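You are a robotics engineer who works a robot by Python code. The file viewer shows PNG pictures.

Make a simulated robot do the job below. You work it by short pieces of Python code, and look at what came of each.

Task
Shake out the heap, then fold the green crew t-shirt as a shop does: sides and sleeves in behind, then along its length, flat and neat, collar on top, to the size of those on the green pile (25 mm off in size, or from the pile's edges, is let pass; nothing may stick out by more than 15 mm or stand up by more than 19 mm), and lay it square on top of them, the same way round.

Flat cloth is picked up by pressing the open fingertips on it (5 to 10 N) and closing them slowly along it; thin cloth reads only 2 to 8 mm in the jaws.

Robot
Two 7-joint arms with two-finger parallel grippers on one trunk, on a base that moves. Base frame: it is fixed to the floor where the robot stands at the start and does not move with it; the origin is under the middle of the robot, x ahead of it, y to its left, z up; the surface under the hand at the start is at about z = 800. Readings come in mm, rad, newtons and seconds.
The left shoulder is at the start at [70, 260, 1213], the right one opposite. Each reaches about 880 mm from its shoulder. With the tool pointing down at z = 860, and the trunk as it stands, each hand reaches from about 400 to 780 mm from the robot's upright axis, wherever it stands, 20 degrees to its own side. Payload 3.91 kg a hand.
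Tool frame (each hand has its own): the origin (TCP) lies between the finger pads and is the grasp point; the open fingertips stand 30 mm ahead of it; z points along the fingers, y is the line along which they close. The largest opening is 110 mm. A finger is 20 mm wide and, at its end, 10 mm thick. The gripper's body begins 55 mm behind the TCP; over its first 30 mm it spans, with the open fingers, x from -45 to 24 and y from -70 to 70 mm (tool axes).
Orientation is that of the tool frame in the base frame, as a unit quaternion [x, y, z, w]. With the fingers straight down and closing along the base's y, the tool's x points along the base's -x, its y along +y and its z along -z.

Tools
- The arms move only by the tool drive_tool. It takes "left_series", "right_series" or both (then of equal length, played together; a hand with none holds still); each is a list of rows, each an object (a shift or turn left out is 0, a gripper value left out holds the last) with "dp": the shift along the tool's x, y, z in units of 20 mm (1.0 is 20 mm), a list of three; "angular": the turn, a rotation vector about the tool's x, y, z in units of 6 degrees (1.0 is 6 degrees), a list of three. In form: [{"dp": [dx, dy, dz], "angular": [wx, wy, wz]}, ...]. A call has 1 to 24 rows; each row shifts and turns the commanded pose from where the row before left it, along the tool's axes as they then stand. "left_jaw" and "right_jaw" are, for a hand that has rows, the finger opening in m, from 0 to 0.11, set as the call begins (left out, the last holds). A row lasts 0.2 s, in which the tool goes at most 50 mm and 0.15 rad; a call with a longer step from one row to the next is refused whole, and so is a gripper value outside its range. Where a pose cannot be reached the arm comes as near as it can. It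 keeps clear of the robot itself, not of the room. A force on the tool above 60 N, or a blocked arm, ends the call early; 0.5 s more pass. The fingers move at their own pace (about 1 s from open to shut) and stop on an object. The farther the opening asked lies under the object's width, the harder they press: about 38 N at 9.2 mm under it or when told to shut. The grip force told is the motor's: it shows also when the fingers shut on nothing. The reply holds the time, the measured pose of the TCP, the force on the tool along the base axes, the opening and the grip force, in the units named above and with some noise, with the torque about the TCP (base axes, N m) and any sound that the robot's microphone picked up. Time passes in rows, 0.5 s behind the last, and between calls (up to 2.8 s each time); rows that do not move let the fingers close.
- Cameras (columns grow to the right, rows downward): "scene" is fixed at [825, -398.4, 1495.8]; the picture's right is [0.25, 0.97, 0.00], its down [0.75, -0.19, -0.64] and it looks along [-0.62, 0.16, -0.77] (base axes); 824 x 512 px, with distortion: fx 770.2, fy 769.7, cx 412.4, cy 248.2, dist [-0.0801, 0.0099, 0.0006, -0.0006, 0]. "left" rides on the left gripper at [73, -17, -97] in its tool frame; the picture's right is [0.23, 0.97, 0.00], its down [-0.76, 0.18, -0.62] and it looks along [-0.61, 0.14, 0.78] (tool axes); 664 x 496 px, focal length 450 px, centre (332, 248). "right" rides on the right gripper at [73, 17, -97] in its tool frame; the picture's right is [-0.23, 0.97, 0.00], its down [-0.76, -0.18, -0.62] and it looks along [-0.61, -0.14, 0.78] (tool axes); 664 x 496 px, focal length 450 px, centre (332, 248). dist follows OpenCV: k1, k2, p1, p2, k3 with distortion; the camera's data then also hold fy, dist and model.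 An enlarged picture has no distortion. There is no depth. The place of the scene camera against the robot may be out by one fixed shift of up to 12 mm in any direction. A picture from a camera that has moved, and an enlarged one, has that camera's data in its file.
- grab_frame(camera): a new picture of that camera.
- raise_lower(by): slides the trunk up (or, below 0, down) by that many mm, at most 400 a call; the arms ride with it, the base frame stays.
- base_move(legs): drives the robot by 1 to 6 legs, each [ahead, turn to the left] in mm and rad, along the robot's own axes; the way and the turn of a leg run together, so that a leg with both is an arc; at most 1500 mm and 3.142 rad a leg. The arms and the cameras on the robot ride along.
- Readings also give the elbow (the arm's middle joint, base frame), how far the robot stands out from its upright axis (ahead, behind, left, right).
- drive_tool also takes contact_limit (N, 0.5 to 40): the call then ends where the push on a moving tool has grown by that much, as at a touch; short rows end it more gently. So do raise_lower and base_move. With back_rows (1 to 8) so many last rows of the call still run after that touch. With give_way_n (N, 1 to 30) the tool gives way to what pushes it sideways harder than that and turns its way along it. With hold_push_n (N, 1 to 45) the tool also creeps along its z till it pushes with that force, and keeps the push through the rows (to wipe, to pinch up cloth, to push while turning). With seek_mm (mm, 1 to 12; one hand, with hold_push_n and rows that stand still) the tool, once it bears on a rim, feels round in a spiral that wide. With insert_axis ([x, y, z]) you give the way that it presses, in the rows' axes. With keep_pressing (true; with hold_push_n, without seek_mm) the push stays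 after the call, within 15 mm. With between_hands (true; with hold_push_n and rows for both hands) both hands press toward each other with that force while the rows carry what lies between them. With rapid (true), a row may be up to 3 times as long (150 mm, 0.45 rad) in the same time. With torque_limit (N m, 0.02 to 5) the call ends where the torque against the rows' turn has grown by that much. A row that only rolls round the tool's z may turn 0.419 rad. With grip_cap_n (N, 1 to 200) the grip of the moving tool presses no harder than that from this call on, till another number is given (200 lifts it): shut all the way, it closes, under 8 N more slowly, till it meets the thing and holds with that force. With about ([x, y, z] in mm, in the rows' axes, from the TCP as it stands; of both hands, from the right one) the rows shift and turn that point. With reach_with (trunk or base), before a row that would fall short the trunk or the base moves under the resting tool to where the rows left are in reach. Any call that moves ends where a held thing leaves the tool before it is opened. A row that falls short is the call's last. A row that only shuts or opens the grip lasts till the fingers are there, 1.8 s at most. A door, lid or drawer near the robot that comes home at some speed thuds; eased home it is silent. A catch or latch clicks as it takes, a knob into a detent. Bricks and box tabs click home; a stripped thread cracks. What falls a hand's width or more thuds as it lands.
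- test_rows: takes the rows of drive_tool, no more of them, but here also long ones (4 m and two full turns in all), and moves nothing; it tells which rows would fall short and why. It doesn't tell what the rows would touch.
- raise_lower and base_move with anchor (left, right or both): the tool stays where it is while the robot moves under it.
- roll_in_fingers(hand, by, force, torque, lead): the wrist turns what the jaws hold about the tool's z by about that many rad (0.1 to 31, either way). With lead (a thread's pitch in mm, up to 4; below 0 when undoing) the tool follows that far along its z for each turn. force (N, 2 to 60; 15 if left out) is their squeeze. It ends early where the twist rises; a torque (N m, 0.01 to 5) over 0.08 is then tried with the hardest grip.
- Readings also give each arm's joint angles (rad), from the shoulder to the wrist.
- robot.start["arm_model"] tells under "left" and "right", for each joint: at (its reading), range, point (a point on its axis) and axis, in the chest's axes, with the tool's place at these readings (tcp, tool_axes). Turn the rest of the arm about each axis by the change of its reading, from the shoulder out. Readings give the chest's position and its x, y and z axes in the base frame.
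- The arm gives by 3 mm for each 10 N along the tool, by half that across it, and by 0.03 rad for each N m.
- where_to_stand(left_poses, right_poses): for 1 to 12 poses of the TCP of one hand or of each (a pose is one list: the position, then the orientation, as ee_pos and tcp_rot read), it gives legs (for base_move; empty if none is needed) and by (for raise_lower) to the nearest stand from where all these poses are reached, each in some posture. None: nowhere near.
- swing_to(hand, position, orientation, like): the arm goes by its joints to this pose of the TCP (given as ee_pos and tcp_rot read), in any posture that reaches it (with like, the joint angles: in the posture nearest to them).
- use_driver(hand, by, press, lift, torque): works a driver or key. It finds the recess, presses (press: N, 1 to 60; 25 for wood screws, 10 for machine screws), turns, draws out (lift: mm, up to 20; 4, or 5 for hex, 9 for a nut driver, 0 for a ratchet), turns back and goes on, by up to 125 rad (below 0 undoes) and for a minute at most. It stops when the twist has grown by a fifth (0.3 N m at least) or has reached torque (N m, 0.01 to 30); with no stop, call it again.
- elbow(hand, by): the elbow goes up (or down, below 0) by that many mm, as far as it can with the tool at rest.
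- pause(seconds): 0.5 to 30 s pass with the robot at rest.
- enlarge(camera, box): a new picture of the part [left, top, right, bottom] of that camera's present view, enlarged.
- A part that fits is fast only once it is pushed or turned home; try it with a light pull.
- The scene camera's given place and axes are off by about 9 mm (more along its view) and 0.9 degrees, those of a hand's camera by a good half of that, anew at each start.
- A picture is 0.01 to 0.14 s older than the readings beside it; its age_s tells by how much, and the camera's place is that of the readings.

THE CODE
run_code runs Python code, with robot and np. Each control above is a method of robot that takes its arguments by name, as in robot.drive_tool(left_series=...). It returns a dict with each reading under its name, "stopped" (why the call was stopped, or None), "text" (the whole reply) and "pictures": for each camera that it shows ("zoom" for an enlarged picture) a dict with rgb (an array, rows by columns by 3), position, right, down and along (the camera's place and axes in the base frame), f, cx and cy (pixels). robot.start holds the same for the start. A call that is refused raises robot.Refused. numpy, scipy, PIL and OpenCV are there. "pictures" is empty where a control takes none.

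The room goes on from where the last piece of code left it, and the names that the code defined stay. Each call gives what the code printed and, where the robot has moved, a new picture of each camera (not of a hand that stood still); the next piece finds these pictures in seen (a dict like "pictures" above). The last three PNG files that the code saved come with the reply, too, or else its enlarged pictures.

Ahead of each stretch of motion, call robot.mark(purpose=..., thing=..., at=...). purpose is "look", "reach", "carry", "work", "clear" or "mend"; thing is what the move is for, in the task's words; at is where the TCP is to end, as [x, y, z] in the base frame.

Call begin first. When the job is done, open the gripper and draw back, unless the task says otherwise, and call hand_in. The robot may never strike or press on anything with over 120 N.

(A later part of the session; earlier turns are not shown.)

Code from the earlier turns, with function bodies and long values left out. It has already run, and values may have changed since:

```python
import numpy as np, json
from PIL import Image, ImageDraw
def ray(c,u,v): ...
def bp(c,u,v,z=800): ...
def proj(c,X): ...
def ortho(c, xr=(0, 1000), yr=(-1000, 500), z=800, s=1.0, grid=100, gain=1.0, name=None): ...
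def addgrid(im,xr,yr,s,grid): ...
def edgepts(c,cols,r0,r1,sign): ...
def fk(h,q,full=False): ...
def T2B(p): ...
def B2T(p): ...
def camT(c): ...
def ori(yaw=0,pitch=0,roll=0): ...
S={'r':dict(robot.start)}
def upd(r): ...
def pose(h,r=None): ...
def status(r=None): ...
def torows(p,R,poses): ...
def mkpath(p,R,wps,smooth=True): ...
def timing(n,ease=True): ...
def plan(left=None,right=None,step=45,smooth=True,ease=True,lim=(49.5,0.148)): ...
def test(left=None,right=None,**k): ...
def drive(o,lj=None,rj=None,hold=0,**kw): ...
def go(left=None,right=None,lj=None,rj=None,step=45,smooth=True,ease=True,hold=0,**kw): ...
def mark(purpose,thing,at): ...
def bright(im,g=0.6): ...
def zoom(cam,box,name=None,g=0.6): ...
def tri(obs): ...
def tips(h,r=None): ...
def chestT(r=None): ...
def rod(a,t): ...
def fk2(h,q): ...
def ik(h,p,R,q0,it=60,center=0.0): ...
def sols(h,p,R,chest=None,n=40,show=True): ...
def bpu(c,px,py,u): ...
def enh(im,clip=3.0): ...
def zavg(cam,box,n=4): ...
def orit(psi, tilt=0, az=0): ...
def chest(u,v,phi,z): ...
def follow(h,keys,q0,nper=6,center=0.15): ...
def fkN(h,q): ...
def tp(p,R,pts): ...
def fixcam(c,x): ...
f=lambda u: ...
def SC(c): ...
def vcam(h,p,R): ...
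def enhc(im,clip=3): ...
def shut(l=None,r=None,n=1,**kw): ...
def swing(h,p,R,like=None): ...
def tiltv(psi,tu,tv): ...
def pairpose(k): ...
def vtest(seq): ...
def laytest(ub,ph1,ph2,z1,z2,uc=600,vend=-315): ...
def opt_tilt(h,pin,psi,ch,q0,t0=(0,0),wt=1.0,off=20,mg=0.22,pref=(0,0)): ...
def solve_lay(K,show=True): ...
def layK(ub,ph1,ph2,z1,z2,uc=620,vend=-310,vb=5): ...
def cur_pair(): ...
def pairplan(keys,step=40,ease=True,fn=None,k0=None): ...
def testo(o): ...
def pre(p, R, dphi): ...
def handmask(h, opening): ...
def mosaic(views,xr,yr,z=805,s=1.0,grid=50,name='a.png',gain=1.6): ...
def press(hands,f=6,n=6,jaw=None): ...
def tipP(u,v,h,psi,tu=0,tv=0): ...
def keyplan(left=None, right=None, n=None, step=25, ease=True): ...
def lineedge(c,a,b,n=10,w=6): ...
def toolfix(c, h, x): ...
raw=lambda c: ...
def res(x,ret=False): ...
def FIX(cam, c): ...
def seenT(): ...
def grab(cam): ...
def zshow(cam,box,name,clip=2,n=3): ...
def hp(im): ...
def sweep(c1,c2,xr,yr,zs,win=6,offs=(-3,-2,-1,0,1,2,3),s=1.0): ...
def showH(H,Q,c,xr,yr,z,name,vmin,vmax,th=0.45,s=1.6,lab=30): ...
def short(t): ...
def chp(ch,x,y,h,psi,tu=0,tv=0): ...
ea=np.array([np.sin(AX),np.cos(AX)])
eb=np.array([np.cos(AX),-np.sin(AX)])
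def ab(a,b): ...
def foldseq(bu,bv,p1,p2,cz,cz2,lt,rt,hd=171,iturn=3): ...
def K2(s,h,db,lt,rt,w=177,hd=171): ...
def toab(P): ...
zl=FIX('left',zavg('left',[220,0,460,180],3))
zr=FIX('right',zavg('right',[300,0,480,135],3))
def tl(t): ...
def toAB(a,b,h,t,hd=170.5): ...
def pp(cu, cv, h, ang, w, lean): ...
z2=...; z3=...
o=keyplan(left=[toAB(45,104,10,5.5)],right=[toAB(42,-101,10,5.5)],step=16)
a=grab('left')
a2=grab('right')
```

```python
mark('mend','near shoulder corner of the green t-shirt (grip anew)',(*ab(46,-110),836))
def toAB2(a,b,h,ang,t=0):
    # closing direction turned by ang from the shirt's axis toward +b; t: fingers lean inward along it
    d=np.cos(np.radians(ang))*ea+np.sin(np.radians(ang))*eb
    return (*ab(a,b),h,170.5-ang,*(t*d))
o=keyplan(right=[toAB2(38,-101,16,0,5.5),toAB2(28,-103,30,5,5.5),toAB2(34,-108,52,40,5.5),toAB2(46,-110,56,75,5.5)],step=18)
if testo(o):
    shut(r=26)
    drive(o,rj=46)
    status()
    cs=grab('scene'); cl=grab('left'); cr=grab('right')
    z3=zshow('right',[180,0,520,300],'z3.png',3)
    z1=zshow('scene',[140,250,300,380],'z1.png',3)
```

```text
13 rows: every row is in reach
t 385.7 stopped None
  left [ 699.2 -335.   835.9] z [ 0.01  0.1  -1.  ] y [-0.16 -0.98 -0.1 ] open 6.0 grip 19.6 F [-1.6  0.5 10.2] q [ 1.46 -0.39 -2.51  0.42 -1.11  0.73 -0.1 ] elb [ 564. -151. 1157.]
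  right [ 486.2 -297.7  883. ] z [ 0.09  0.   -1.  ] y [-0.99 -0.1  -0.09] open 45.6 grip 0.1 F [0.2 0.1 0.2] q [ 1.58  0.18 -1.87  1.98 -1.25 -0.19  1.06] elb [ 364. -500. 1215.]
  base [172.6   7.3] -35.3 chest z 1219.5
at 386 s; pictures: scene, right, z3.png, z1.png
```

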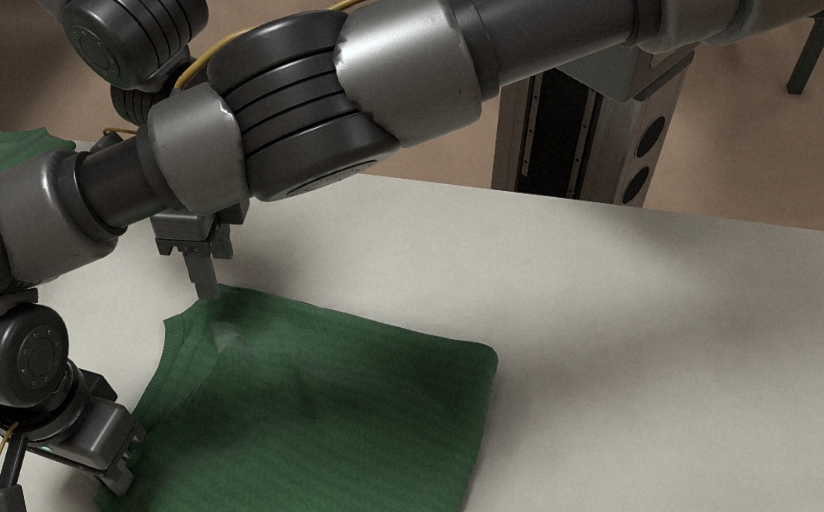

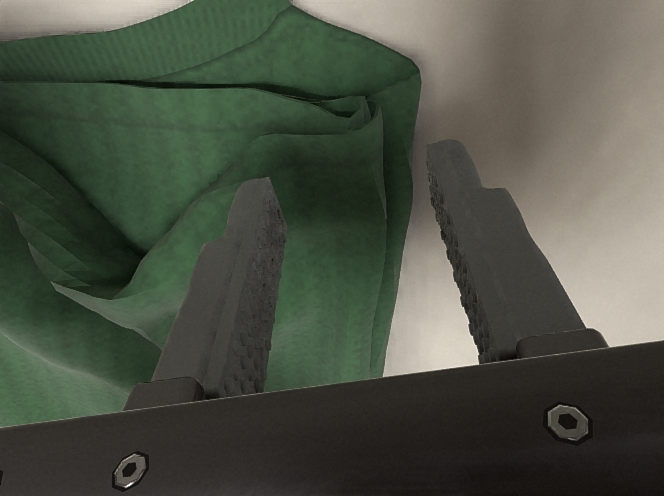

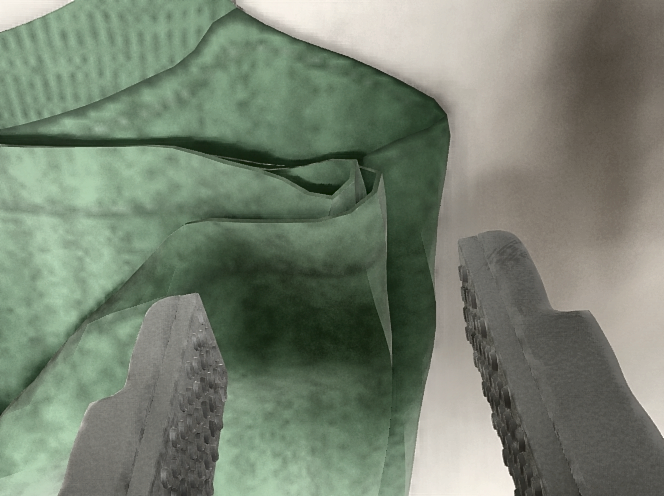

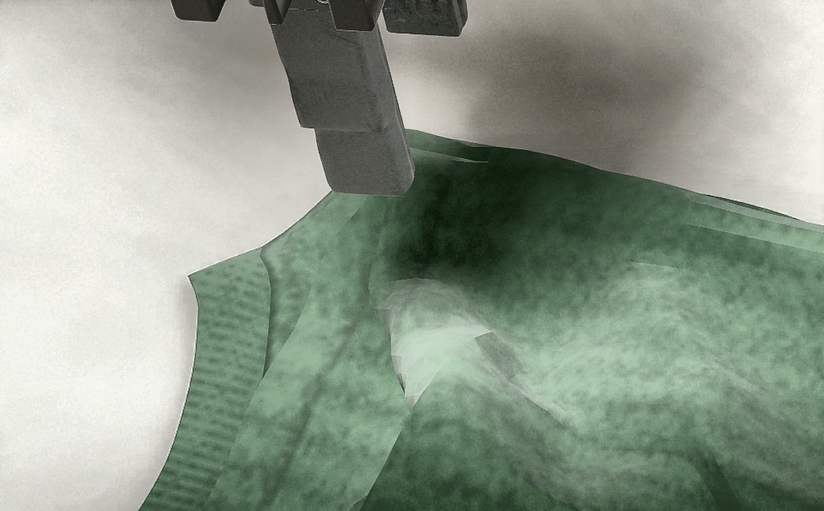

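```python
for nm,p,z in [('corner',(445,110),808),('edge1',(450,150),809),('edge2',(437,240),810),('edge3',(435,330),812),('edge4',(410,490),812),('hemloop',(382,175),826),('hemloop2',(391,370),828),('hem back edge',(170,146),818),('hem front edge',(190,222),828),('neck',(237,8),805)]:
    print(nm,toab(bp(z3,*p,z)),toab(bp(z3,*p,z+8)))
print('collar tip',toab(bp(z1,188,275,805)))
print('fold',[toab(bp(cs,*p,820)) for p in [(497,362),(490,420),(478,465),(466,505)]])
```

```text
corner [  22. -129.] [  19. -128.]
edge1 [  30. -131.] [  27. -130.]
edge2 [  51. -131.] [  47. -130.]
edge3 [  74. -134.] [  69. -133.]
edge4 [ 132. -135.] [ 124. -134.]
hemloop [  30. -116.] [  26. -116.]
hemloop2 [  76. -123.] [  71. -123.]
hem back edge [ 30. -71.] [ 27. -73.]
hem front edge [ 42. -77.] [ 38. -79.]
neck [  5. -84.] [  3. -85.]
collar tip [ -9. -66.]
fold [array([ 339., -126.]), array([349., -64.]), array([352., -17.]), array([352.,  22.])]
at 386 s; pictures: none, as the robot has not moved
```

```python
o=keyplan(right=[toAB2(46,-111,11,80,7)],step=14)
if testo(o):
    drive(o,rj=50)
    press(['right'],f=6,n=4)
    print(pose('right')[0].round(1))
    a=grab('right')
    press(['right'],f=6,n=8,jaw=0)
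    shut(l=0,r=0,n=2)
    status()
    b=grab('right')
    Image.fromarray(np.hstack([enhc(a['rgb'],2),enhc(b['rgb'],2)])).save('h.png')
```

```text
3 rows: every row is in reach
[ 486.  -297.1  836.9]
t 391.8 stopped None
  left [ 699.1 -335.1  835.9] z [ 0.02  0.09 -1.  ] y [-0.16 -0.98 -0.1 ] open 6.0 grip 19.4 F [-1.6 -0.2  9.7] q [ 1.46 -0.39 -2.51  0.42 -1.11  0.73 -0.1 ] elb [ 564. -151. 1157.]
  right [ 486.6 -296.9  836.6] z [ 0.13  0.   -0.99] y [-0.99 -0.   -0.13] open 7.2 grip 27.3 F [ 0.4 -0.   6.3] q [ 1.49  0.18 -1.92  1.92 -1.19 -0.31  1.08] elb [ 362. -499. 1178.]
  base [172.6   7.3] -35.3 chest z 1219.8
at 392 s; pictures: scene, right, h.png
```

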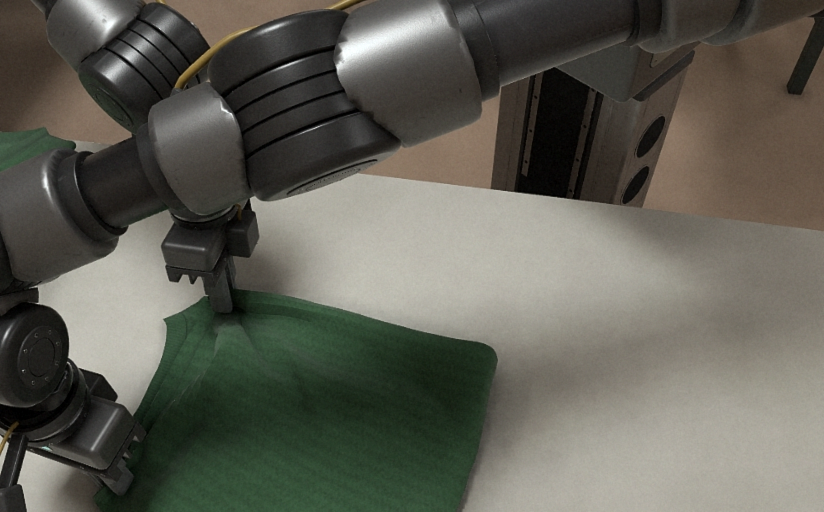

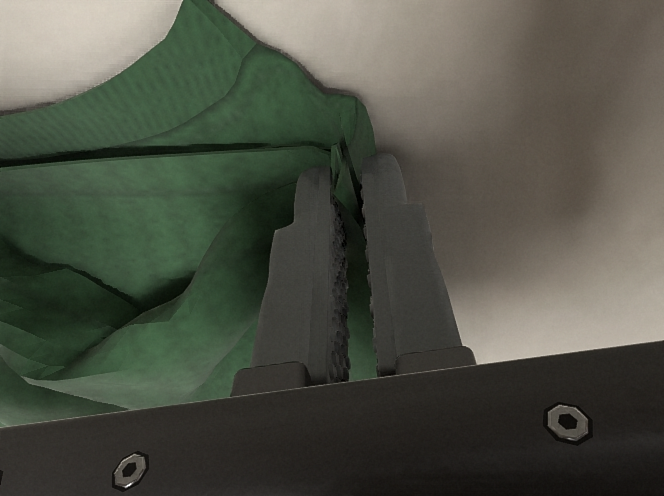

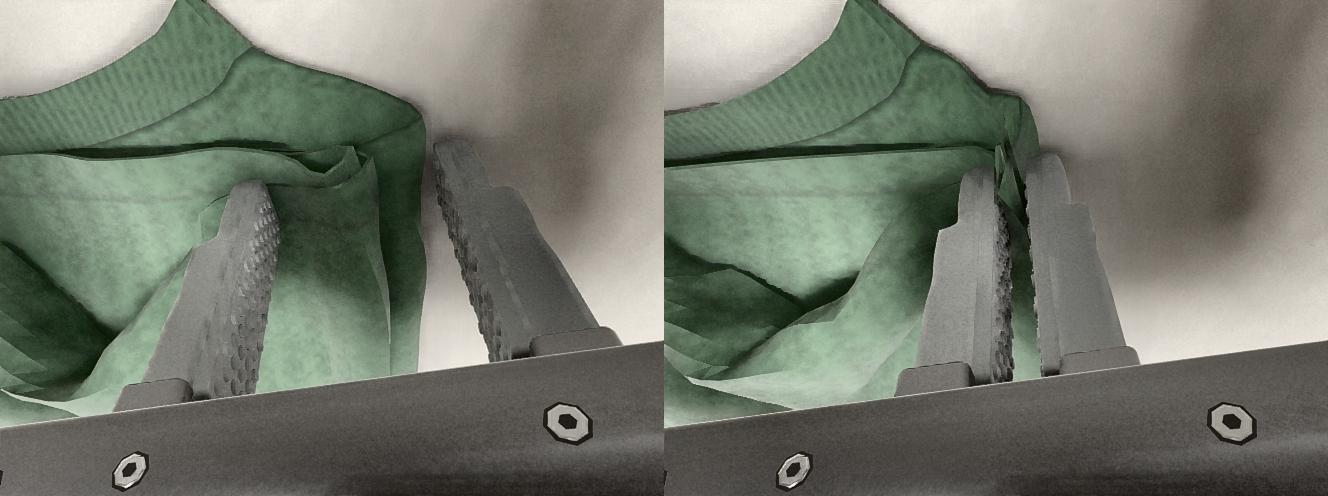

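```python
mark('carry','folded green t-shirt',(340,-660,910))
o=keyplan(left=[toAB(50,103,30,4),toAB(70,103,72,0)],right=[toAB2(51,-109,30,70,5),toAB2(71,-106,72,45,3)],step=16)
if testo(o):
    drive(o)
    status()
    cs=grab('scene'); cl=grab('left'); cr=grab('right')
    Image.fromarray(np.hstack([enhc(cl['rgb'],2),enhc(cr['rgb'],2)])).save('h.png')
    z1=zshow('scene',[70,250,530,512],'z1.png',2)
```

```text
6 rows: every row is in reach
t 394.2 stopped None
  left [ 703.6 -308.1  900. ] z [ 0. -0. -1.] y [-0.17 -0.99  0.  ] open 5.2 grip 38.1 F [-1.2 -0.2 -0.3] q [ 1.65 -0.06 -2.05  1.02 -1.19  0.32 -0.  ] elb [ 659.  -81. 1236.]
  right [ 494.7 -272.2  901.1] z [ 0.04  0.03 -1.  ] y [-0.81 -0.58 -0.05] open 7.0 grip 26.4 F [ 1.5 -0.2 -0.6] q [ 1.64  0.12 -1.86  1.94 -1.24 -0.07  0.57] elb [ 381. -479. 1236.]
  base [172.6   7.3] -35.3 chest z 1220.0
at 394 s; pictures: scene, right, left, h.png, z1.png
```

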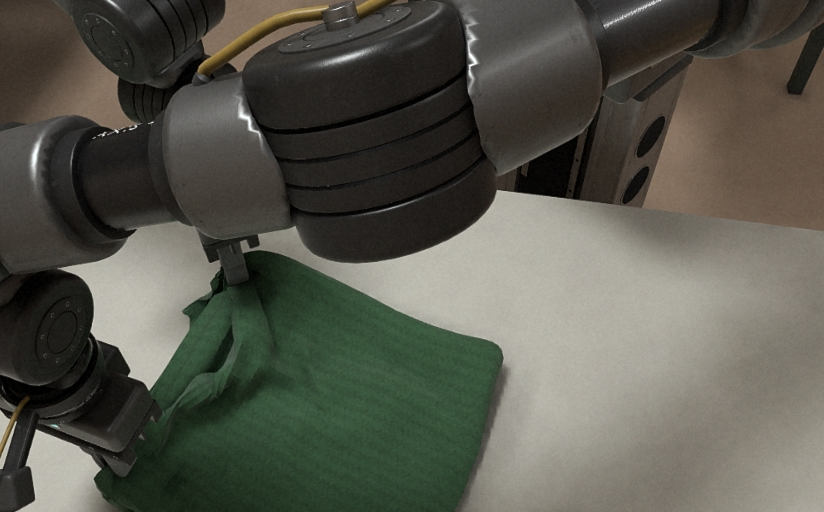

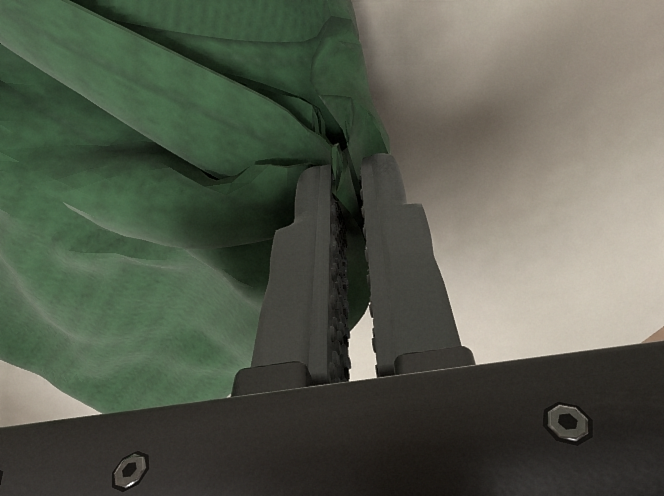

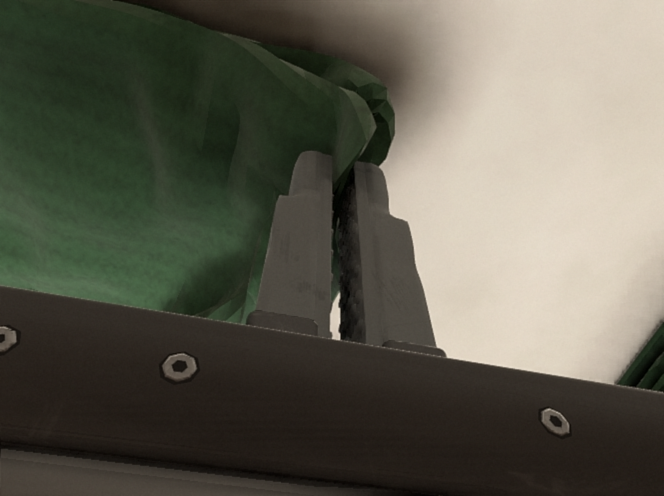

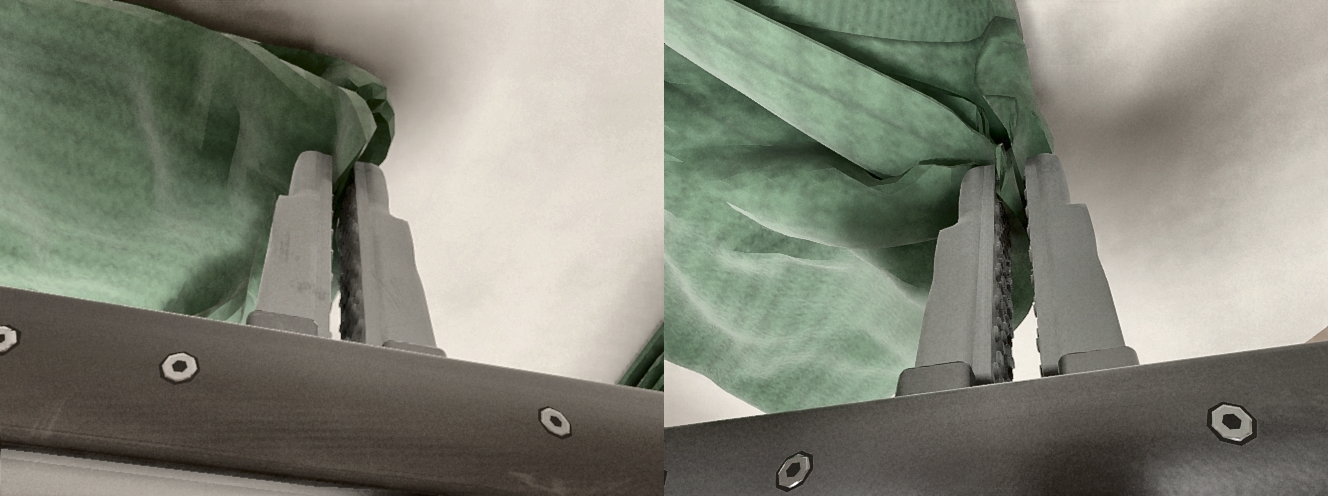

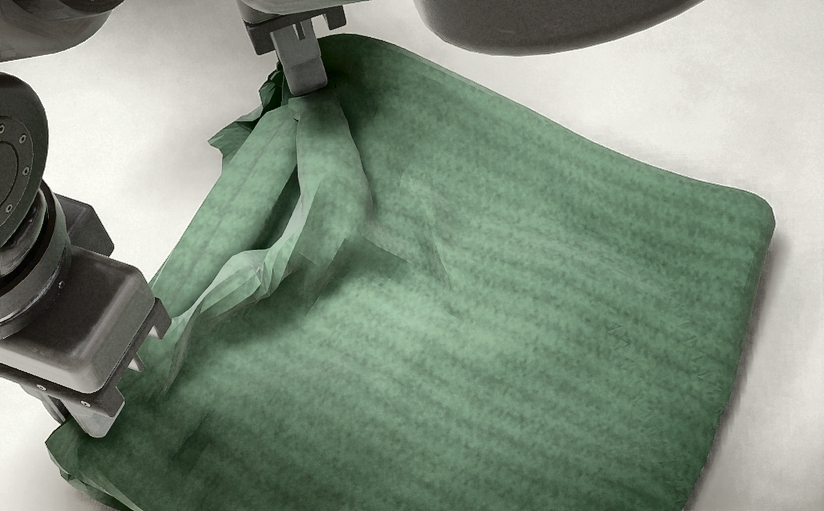

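```python
o=keyplan(left=[toAB(105,102,135,-2),toAB(150,101,205,-5)],right=[toAB2(105,-104,135,20,2),toAB2(150,-102,205,0,-3)],step=22)
if testo(o):
    drive(o,lj=0,rj=0)
    upd(robot.raise_lower(by=130))
    status()
    cs=grab('scene'); cl=grab('left'); cr=grab('right')
    Image.fromarray(np.hstack([enhc(cl['rgb'],2),enhc(cr['rgb'],2)])).save('h.png')
    print([l for l in S['r']['text'].split('\n') if 'stand' in l or 'ahead' in l])
```

```text
8 rows: every row is in reach
t 398.8 stopped None
  left [ 715.5 -226.2 1165.5] z [-0.01 -0.08 -1.  ] y [-0.16 -0.98  0.08] open 5.2 grip 37.7 F [-1.5 -0.  -1.2] q [ 1.95  0.27 -1.96  1.54 -1.21  0.36  0.16] elb [ 708.   33. 1474.]
  right [ 515.2 -193.4 1165.7] z [-0.01 -0.06 -1.  ] y [-0.17 -0.98  0.06] open 6.8 grip 26.2 F [ 1.2 -0.5 -1. ] q [ 2.05 -0.14 -1.82  1.89 -1.18  0.36  0.01] elb [ 399. -372. 1513.]
  base [172.6   7.3] -35.3 chest z 1348.5
['stands out: [660.0, 280.0, 410.0, 320.0]']
at 399 s; pictures: scene, right, left, h.png
```

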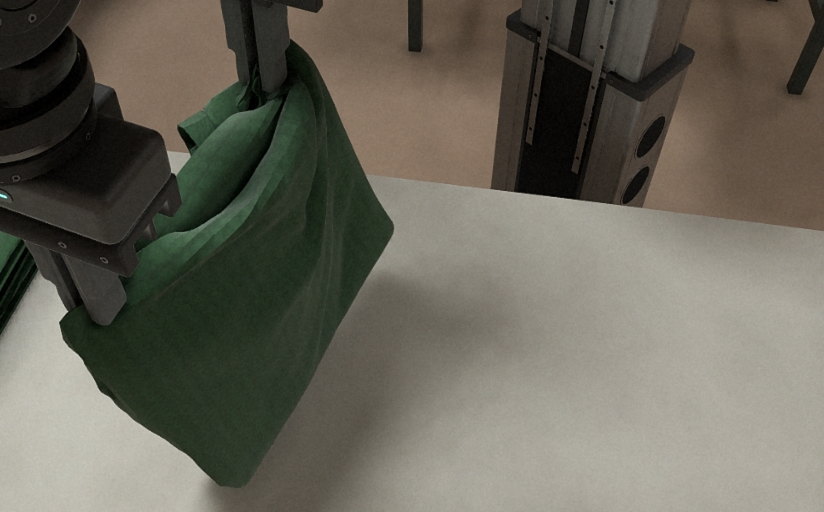

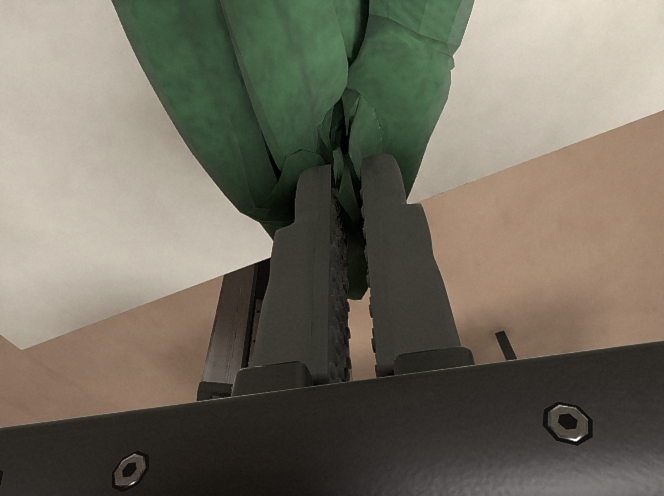

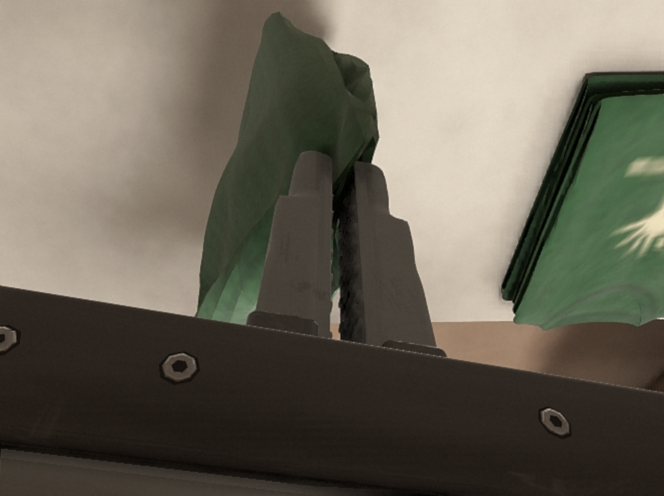

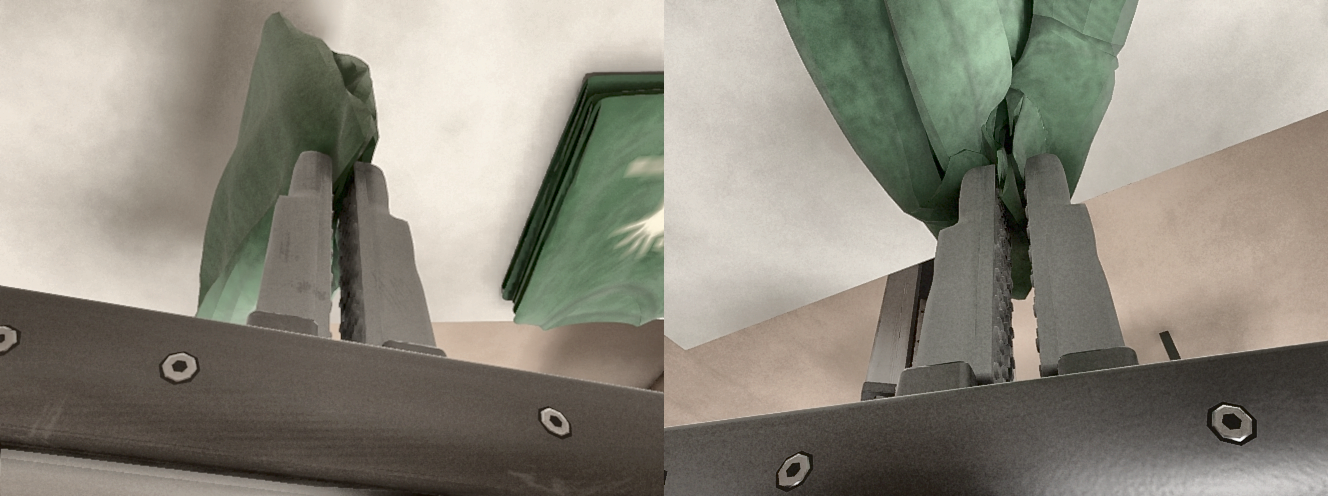

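```python
def onplane(c,px,py,p0,n):
    A=bp(c,px,py,800); B=bp(c,px,py,1000); n=np.array([*n,0.]); t=((np.array([*p0,0.])-A)@n)/((B-A)@n); return A+t*(B-A)
for p in [(392,228),(310,355),(237,487)]:
    P=onplane(cs,*p,ab(152,0),ea); print(toab(P),round(P[2]-802))
print(tri([(cs,233,487),(cl,278,13)]))
print('pile',[bp(cl,*p,z).round() for p,z in [((587,72),806),((600,97),857),((513,320),857),((503,296),806)]])
c0=np.array([172.6,7.3])+510*np.array([np.cos(np.radians(-35.3)),np.sin(np.radians(-35.3))])
ks=[pp(605,-240,375,-72,203,8),pp(*c0,410,-35.3,203,12)]
o=keyplan(left=[k[0] for k in ks],right=[k[1] for k in ks],step=18); testo(o)
def simbase(p,legs):
    u,v,ph=p; out=[]
    for d,t in legs:
        for i in range(20):
            ph+=t/40; u+=d/20*np.cos(np.radians(ph)); v+=d/20*np.sin(np.radians(ph)); ph+=t/40
            out.append((u,v,ph,max(u+204*np.cos(np.radians(ph+s*155)) for s in (1,-1)),np.hypot(u-303,v-340)))
    out=np.array(out); print('end',out[-1,:3].round(),'max column u',out[:,3].max().round(),'min leg dist',out[:,4].min().round())
legs=[(-170,0),(110,-80),(575,0),(130,113.5)]
simbase((172.6,7.3,-35.3),legs)
```

```text
[ 152. -324.] -69
[152. -86.] -8
[152.  72.] 8
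(array([ 712.1, -203.5,  881.3]), [0.4, 0.4])
pile [array([ 659., -521.,  806.]), array([ 651., -510.,  857.]), array([ 335., -529.,  857.]), array([ 331., -535.,  806.])]
11 rows: every row is in reach
end [-129. -606.   -2.] max column u 217.0 min leg dist 347.0
at 399 s; pictures: scene
```

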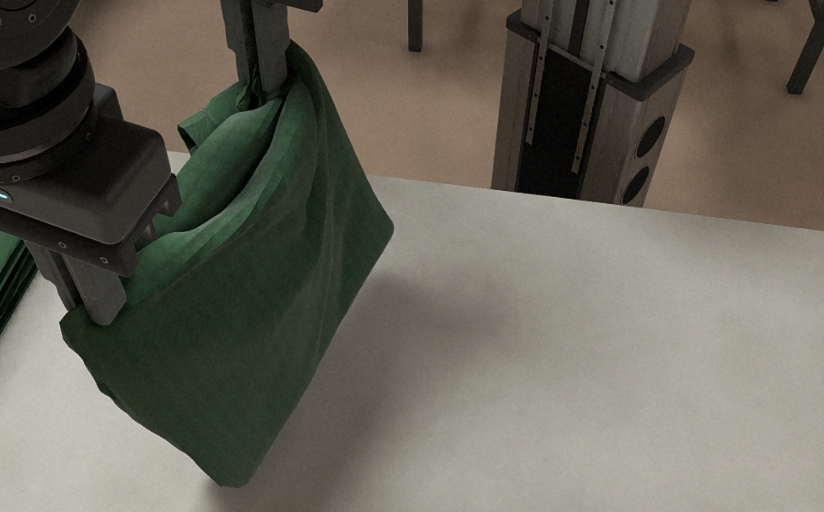

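```python
cs=grab('scene'); cl=grab('left'); cr=grab('right')
P=onplane(cs,392,228,ab(0,-128),eb); print(toab(P),round(P[2]-802))
P=onplane(cs,235,487,ab(0,128),eb); print(toab(P),round(P[2]-802))
P=onplane(cs,310,355,ab(0,0),eb); print(toab(P),round(P[2]-802))
z1=zshow('scene',[40,20,420,500],'z1.png',3)
Image.fromarray(np.hstack([enhc(cl['rgb'],2),enhc(cr['rgb'],2)])).save('h.png')
```

```text
[ 231. -128.] 178
[218. 128.] 196
[210.   0.] 157
at 399 s; pictures: z1.png, h.png
```

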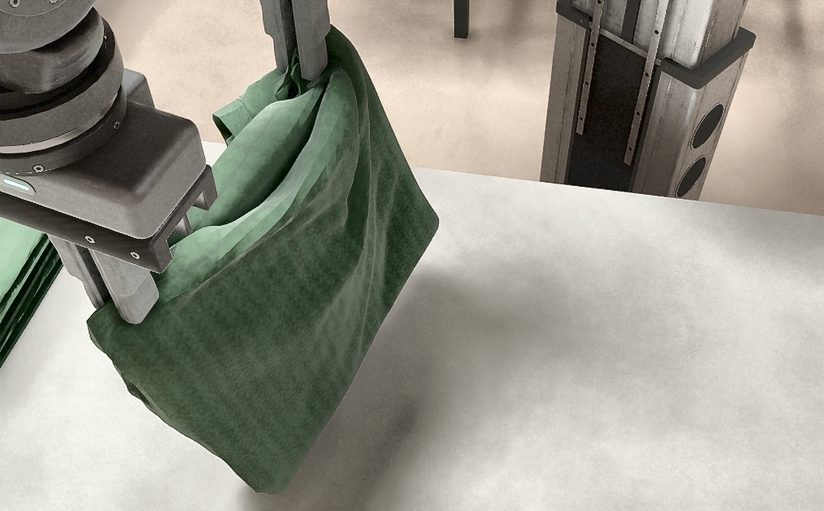

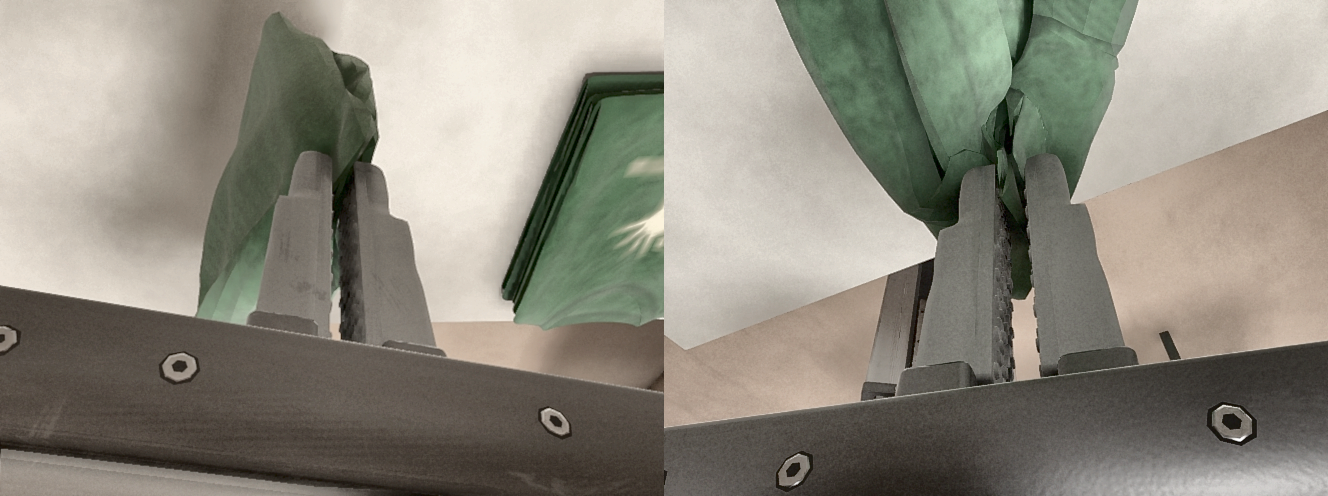

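```python
for q in [(240,213),(268,235),(355,298),(410,203)]:
    P,e=tri([(cs,392,228),(cr,*q)]); print(q,P,toab(P),e)
for q in [(278,13),(265,18),(325,40)]:
    P,e=tri([(cs,235,487),(cl,*q)]); print(q,P,toab(P),e)
for b in (-128,128):
    for h in (333,250,150,40):
        P=np.array([*ab(152,b),802.+h]); print(b,h,np.round(proj(cs,P)),np.round(proj(cl,P)),np.round(proj(cr,P)))
print(cs['position'],np.round(proj(cs,pose('left')[0]+30*pose('left')[1][:,2])),np.round(proj(cs,pose('right')[0]+30*pose('right')[1][:,2])))
```

```text
(240, 213) [ 463.2 -104.8  973.3] [ 231. -167.] [27.4, 27.4]
(268, 235) [ 437.8 -109.1  956.7] [ 222. -192.] [35.6, 35.6]
(355, 298) [ 406.4 -133.4  971.3] [ 193. -218.] [68.8, 68.8]
(410, 203) [  25.8 -208.7  425.9] [  56. -581.] [11.1, 11.1]
(278, 13) [ 710.9 -203.2  877.4] [175.  93.] [0.8, 0.8]
(265, 18) [ 714.9 -195.5  899.2] [183.  96.] [2.8, 2.8]
(325, 40) [ 652.  -254.1  710.6] [115.  44.] [0.2, 0.2]
-128 333 [285.  62.] [250. 491.] [365. 250.]
-128 250 [298. 145.] [257. 379.] [347. 147.]
-128 150 [311. 226.] [262. 289.] [336.  82.]
-128 40 [322. 297.] [267. 221.] [329.  41.]
128 333 [ 78. 346.] [358. 105.] [-10438. -44496.]
128 250 [124. 418.] [335.  32.] [   -8. -1389.]
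128 150 [165. 481.] [322. -11.] [ 160. -695.]
128 40 [199. 533.] [314. -36.] [ 214. -475.]
[ 920.65491612  -18.20637052 1480.13357433] [102. 306.] [266.  82.]
at 399 s; pictures: none, as the robot has not moved
```

```python
upd(robot.pause(seconds=2))
cs=grab('scene'); cl=grab('left'); cr=grab('right')
z1=zshow('scene',[40,20,420,500],'z1.png',3)
Image.fromarray(np.hstack([enhc(cl['rgb'],2),enhc(cr['rgb'],2)])).save('h.png')
```

```text
at 401 s; pictures: scene, z1.png, h.png
```

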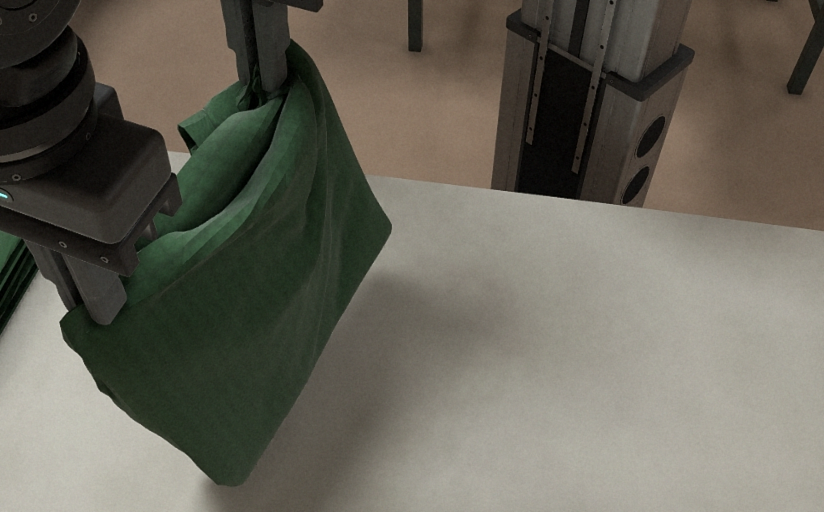

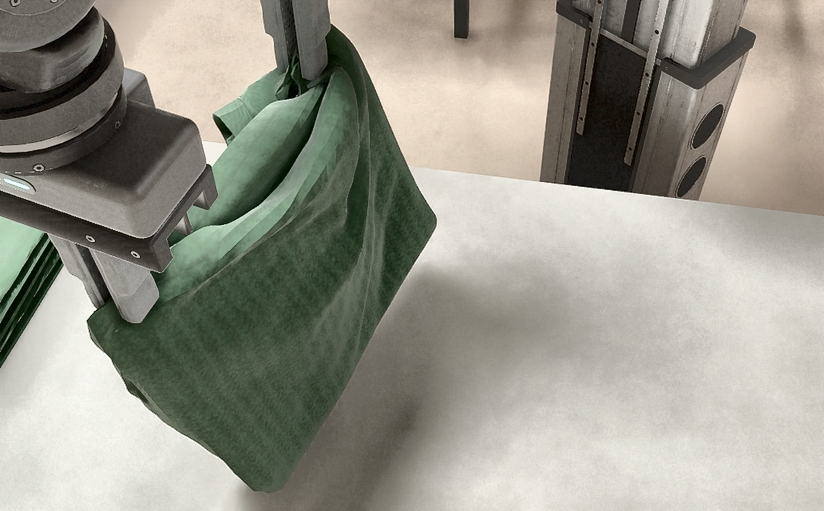

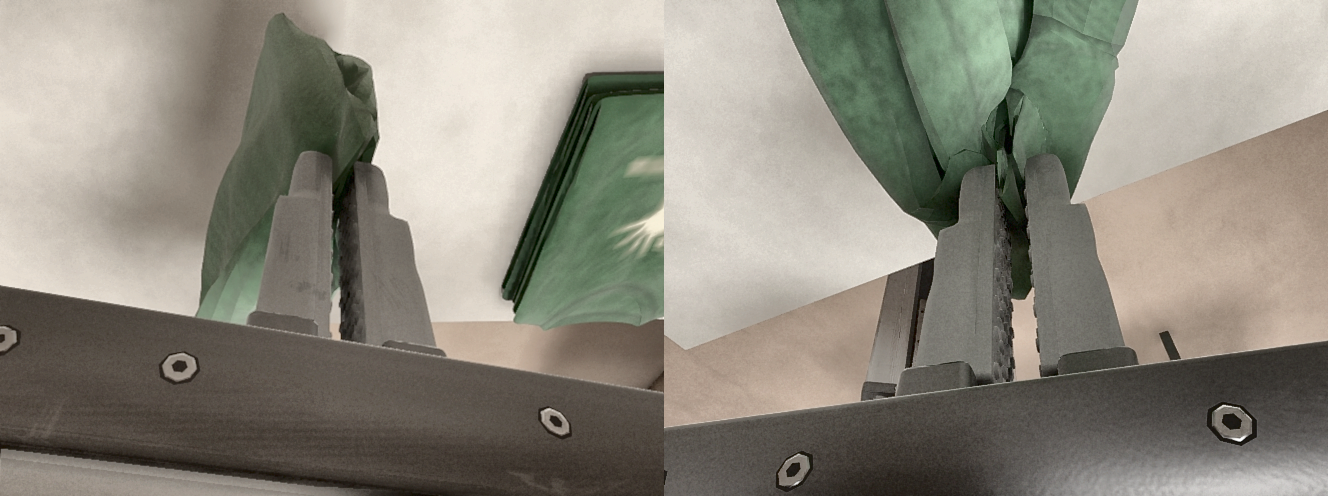

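```python
o=keyplan(left=[k[0] for k in ks],right=[k[1] for k in ks],step=16)
drive(o)
status()
cs=grab('scene'); cl=grab('left'); cr=grab('right')
Image.fromarray(enhc(cs['rgb'],2)).resize((1236,768)).save('s.png')
Image.fromarray(np.hstack([enhc(cl['rgb'],2),enhc(cr['rgb'],2)])).save('h.png')
```

```text
t 404.7 stopped None
  left [ 641.9 -200.1 1240.8] z [ 0.16 -0.13 -0.98] y [ 0.8  -0.57  0.21] open 5.2 grip 38.4 F [-0.9 -1.4 -0.8] q [ 2.17  0.27 -1.89  1.95 -1.23  0.27  1.66] elb [ 677.   53. 1552.]
  right [ 526.3 -366.  1241.7] z [ 0.17 -0.12 -0.98] y [ 0.8  -0.57  0.2 ] open 6.8 grip 26.2 F [ 0.8  0.8 -0.8] q [ 2.24  0.22 -1.99  1.93 -1.12  0.32 -1.45] elb [ 295. -468. 1573.]
  base [172.6   7.3] -35.3 chest z 1349.8
at 406 s; pictures: scene, right, left, s.png, h.png
```

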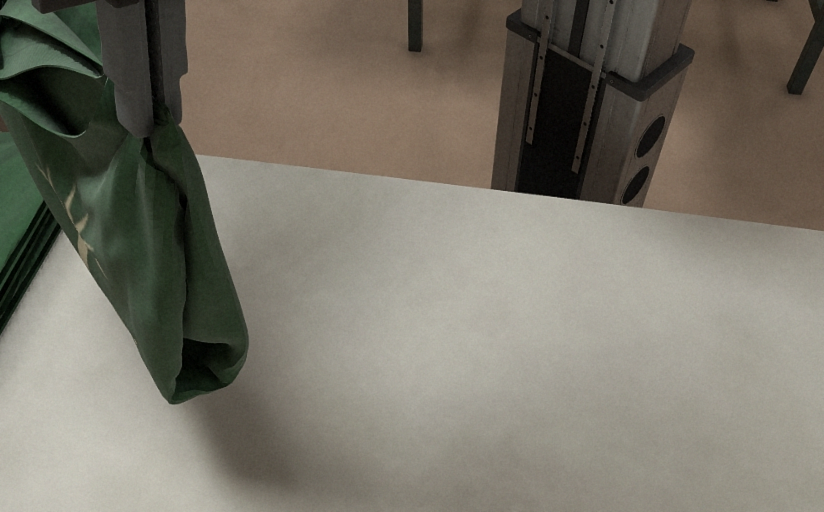

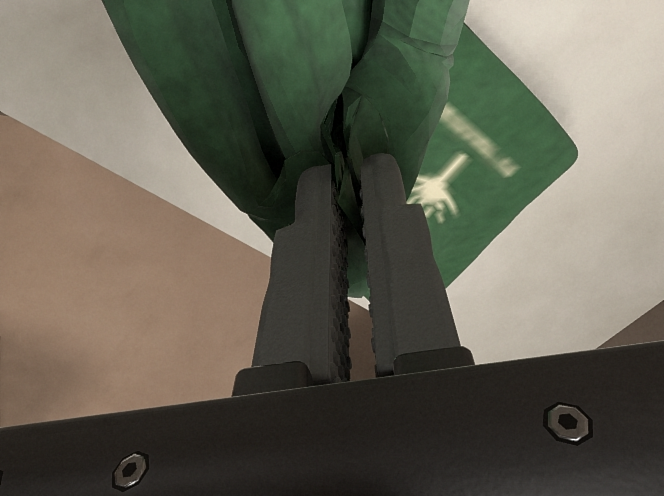

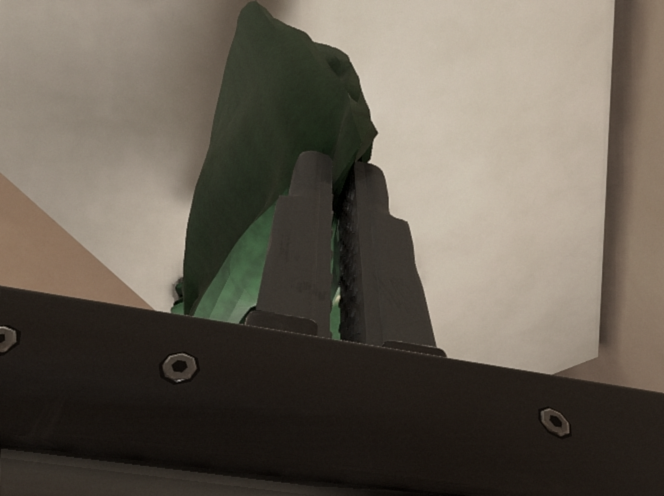

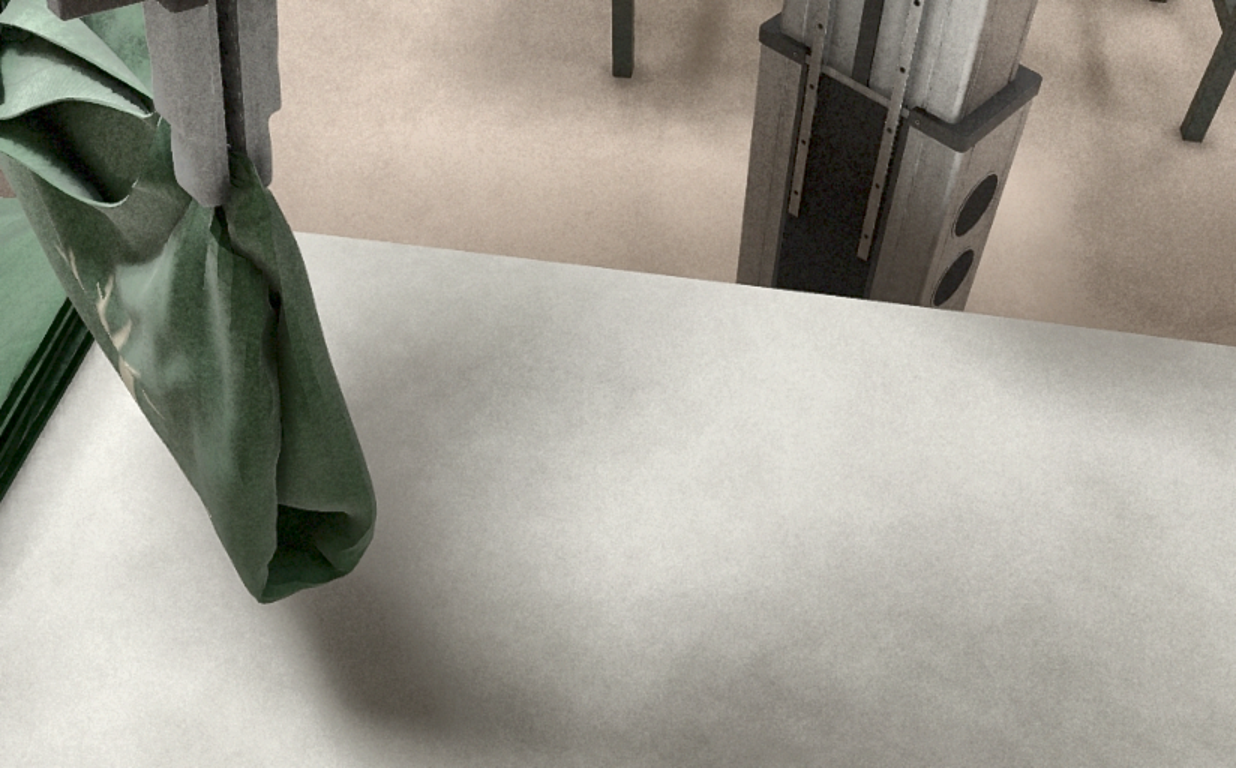

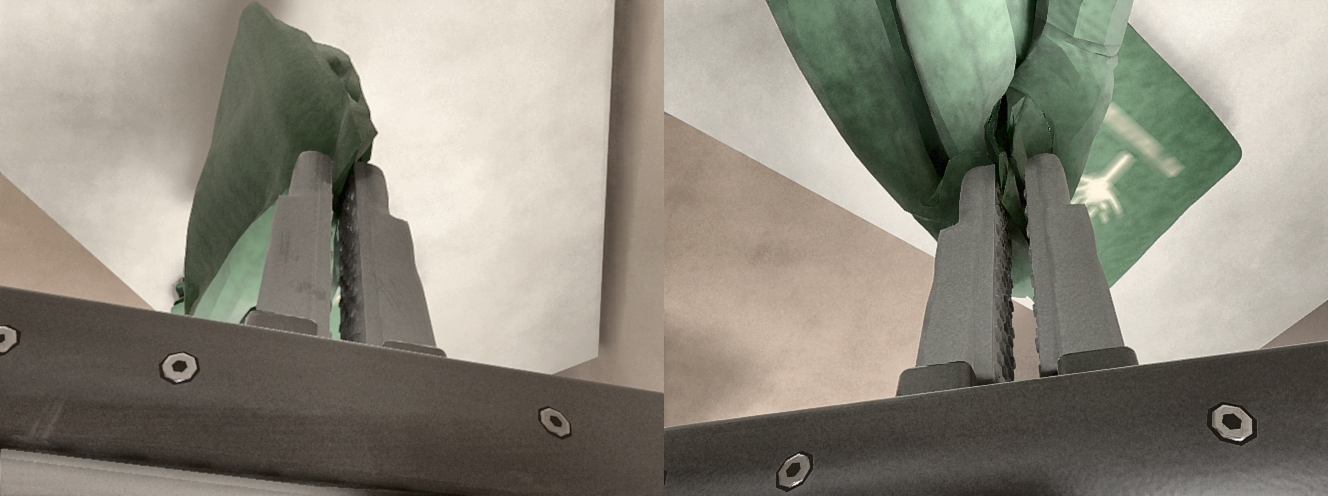

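```python
upd(robot.base_move(legs=[[float(d),float(np.radians(t))] for d,t in legs]))
status()
cs=grab('scene'); cl=grab('left'); cr=grab('right')
Image.fromarray(np.hstack([enhc(cl['rgb'],2),enhc(cr['rgb'],2)])).save('h.png')
```

```text
t 418.6 stopped None
  left [ 368.2 -520.9 1240.9] z [ 0.21 -0.01 -0.98] y [ 0.98 -0.04  0.21] open 5.2 grip 37.8 F [-0.4 -1.5 -1. ] q [ 2.17  0.26 -1.88  1.95 -1.24  0.27  1.67] elb [ 258. -290. 1552.]
  right [ 362.  -723.7 1241.5] z [ 0.2  -0.01 -0.98] y [ 0.98 -0.03  0.2 ] open 6.8 grip 24.7 F [ 0.   0.9 -0.8] q [ 2.24  0.22 -1.99  1.93 -1.12  0.32 -1.46] elb [ 223. -936. 1572.]
  base [-134.8 -606.5] -2.5 chest z 1349.8
at 419 s; pictures: scene, right, left, h.png
```

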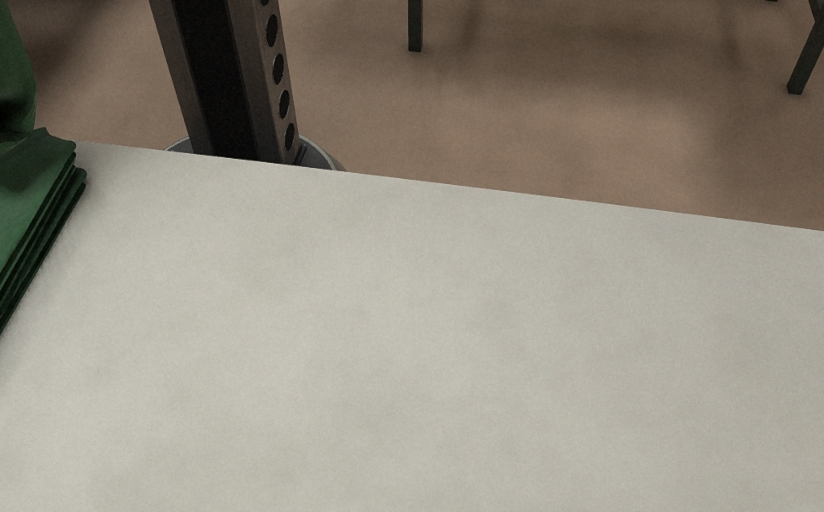

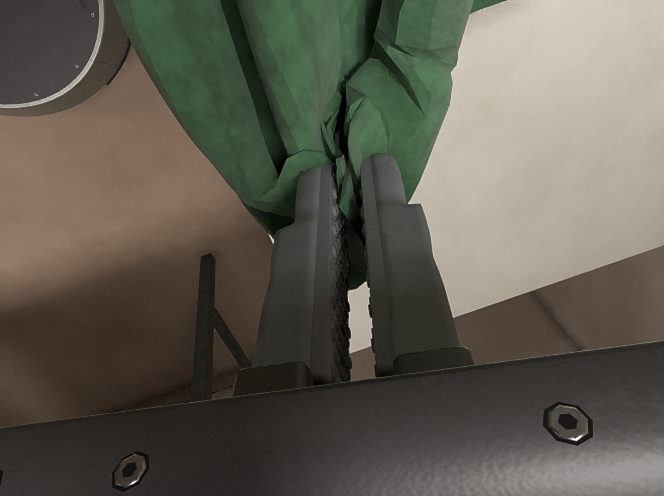

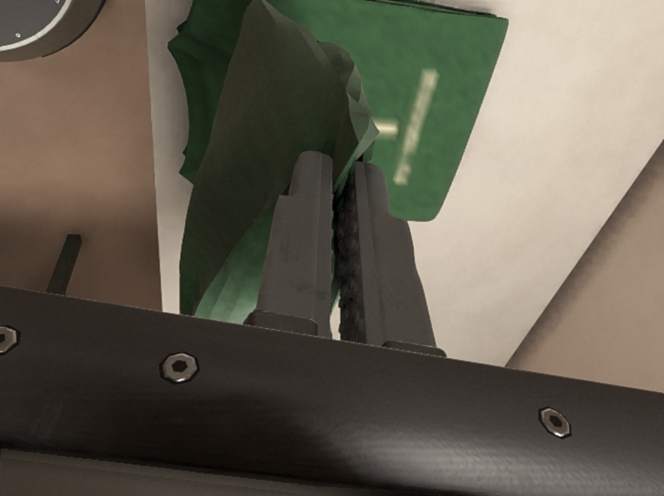

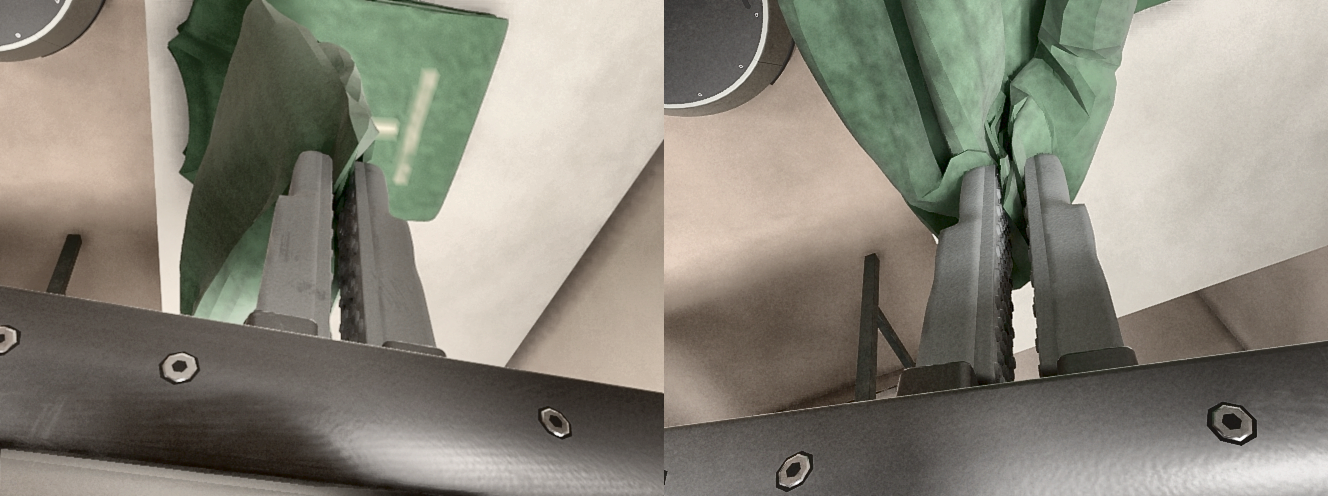

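```python
zl=zshow('left',[150,0,530,260],'z2.png',2)
mosaic([(cl,'left',5)],(250,720),(-850,-450),z=857,s=2,name='m.png');
for p in [(508,18),(440,214),(430,221),(168,47),(178,172),(392,4),(400,219),(430,70),(400,184)]: print(p,bp(cl,*p,857).round())
print('table edge',bp(cl,147,0,801).round(),bp(cl,161,300,801).round())
```

```text
(508, 18) [ 640. -516.  857.]
(440, 214) [ 658. -773.  857.]
(430, 221) [ 647. -786.  857.]
(168, 47) [ 296. -595.  857.]
(178, 172) [ 303. -733.  857.]
(392, 4) [ 508. -524.  857.]
(400, 219) [ 599. -785.  857.]
(430, 70) [ 571. -580.  857.]
(400, 184) [ 582. -729.  857.]
table edge [ 273. -570.  801.] [  272. -1004.   801.]
at 419 s; pictures: z2.png, m.png
```

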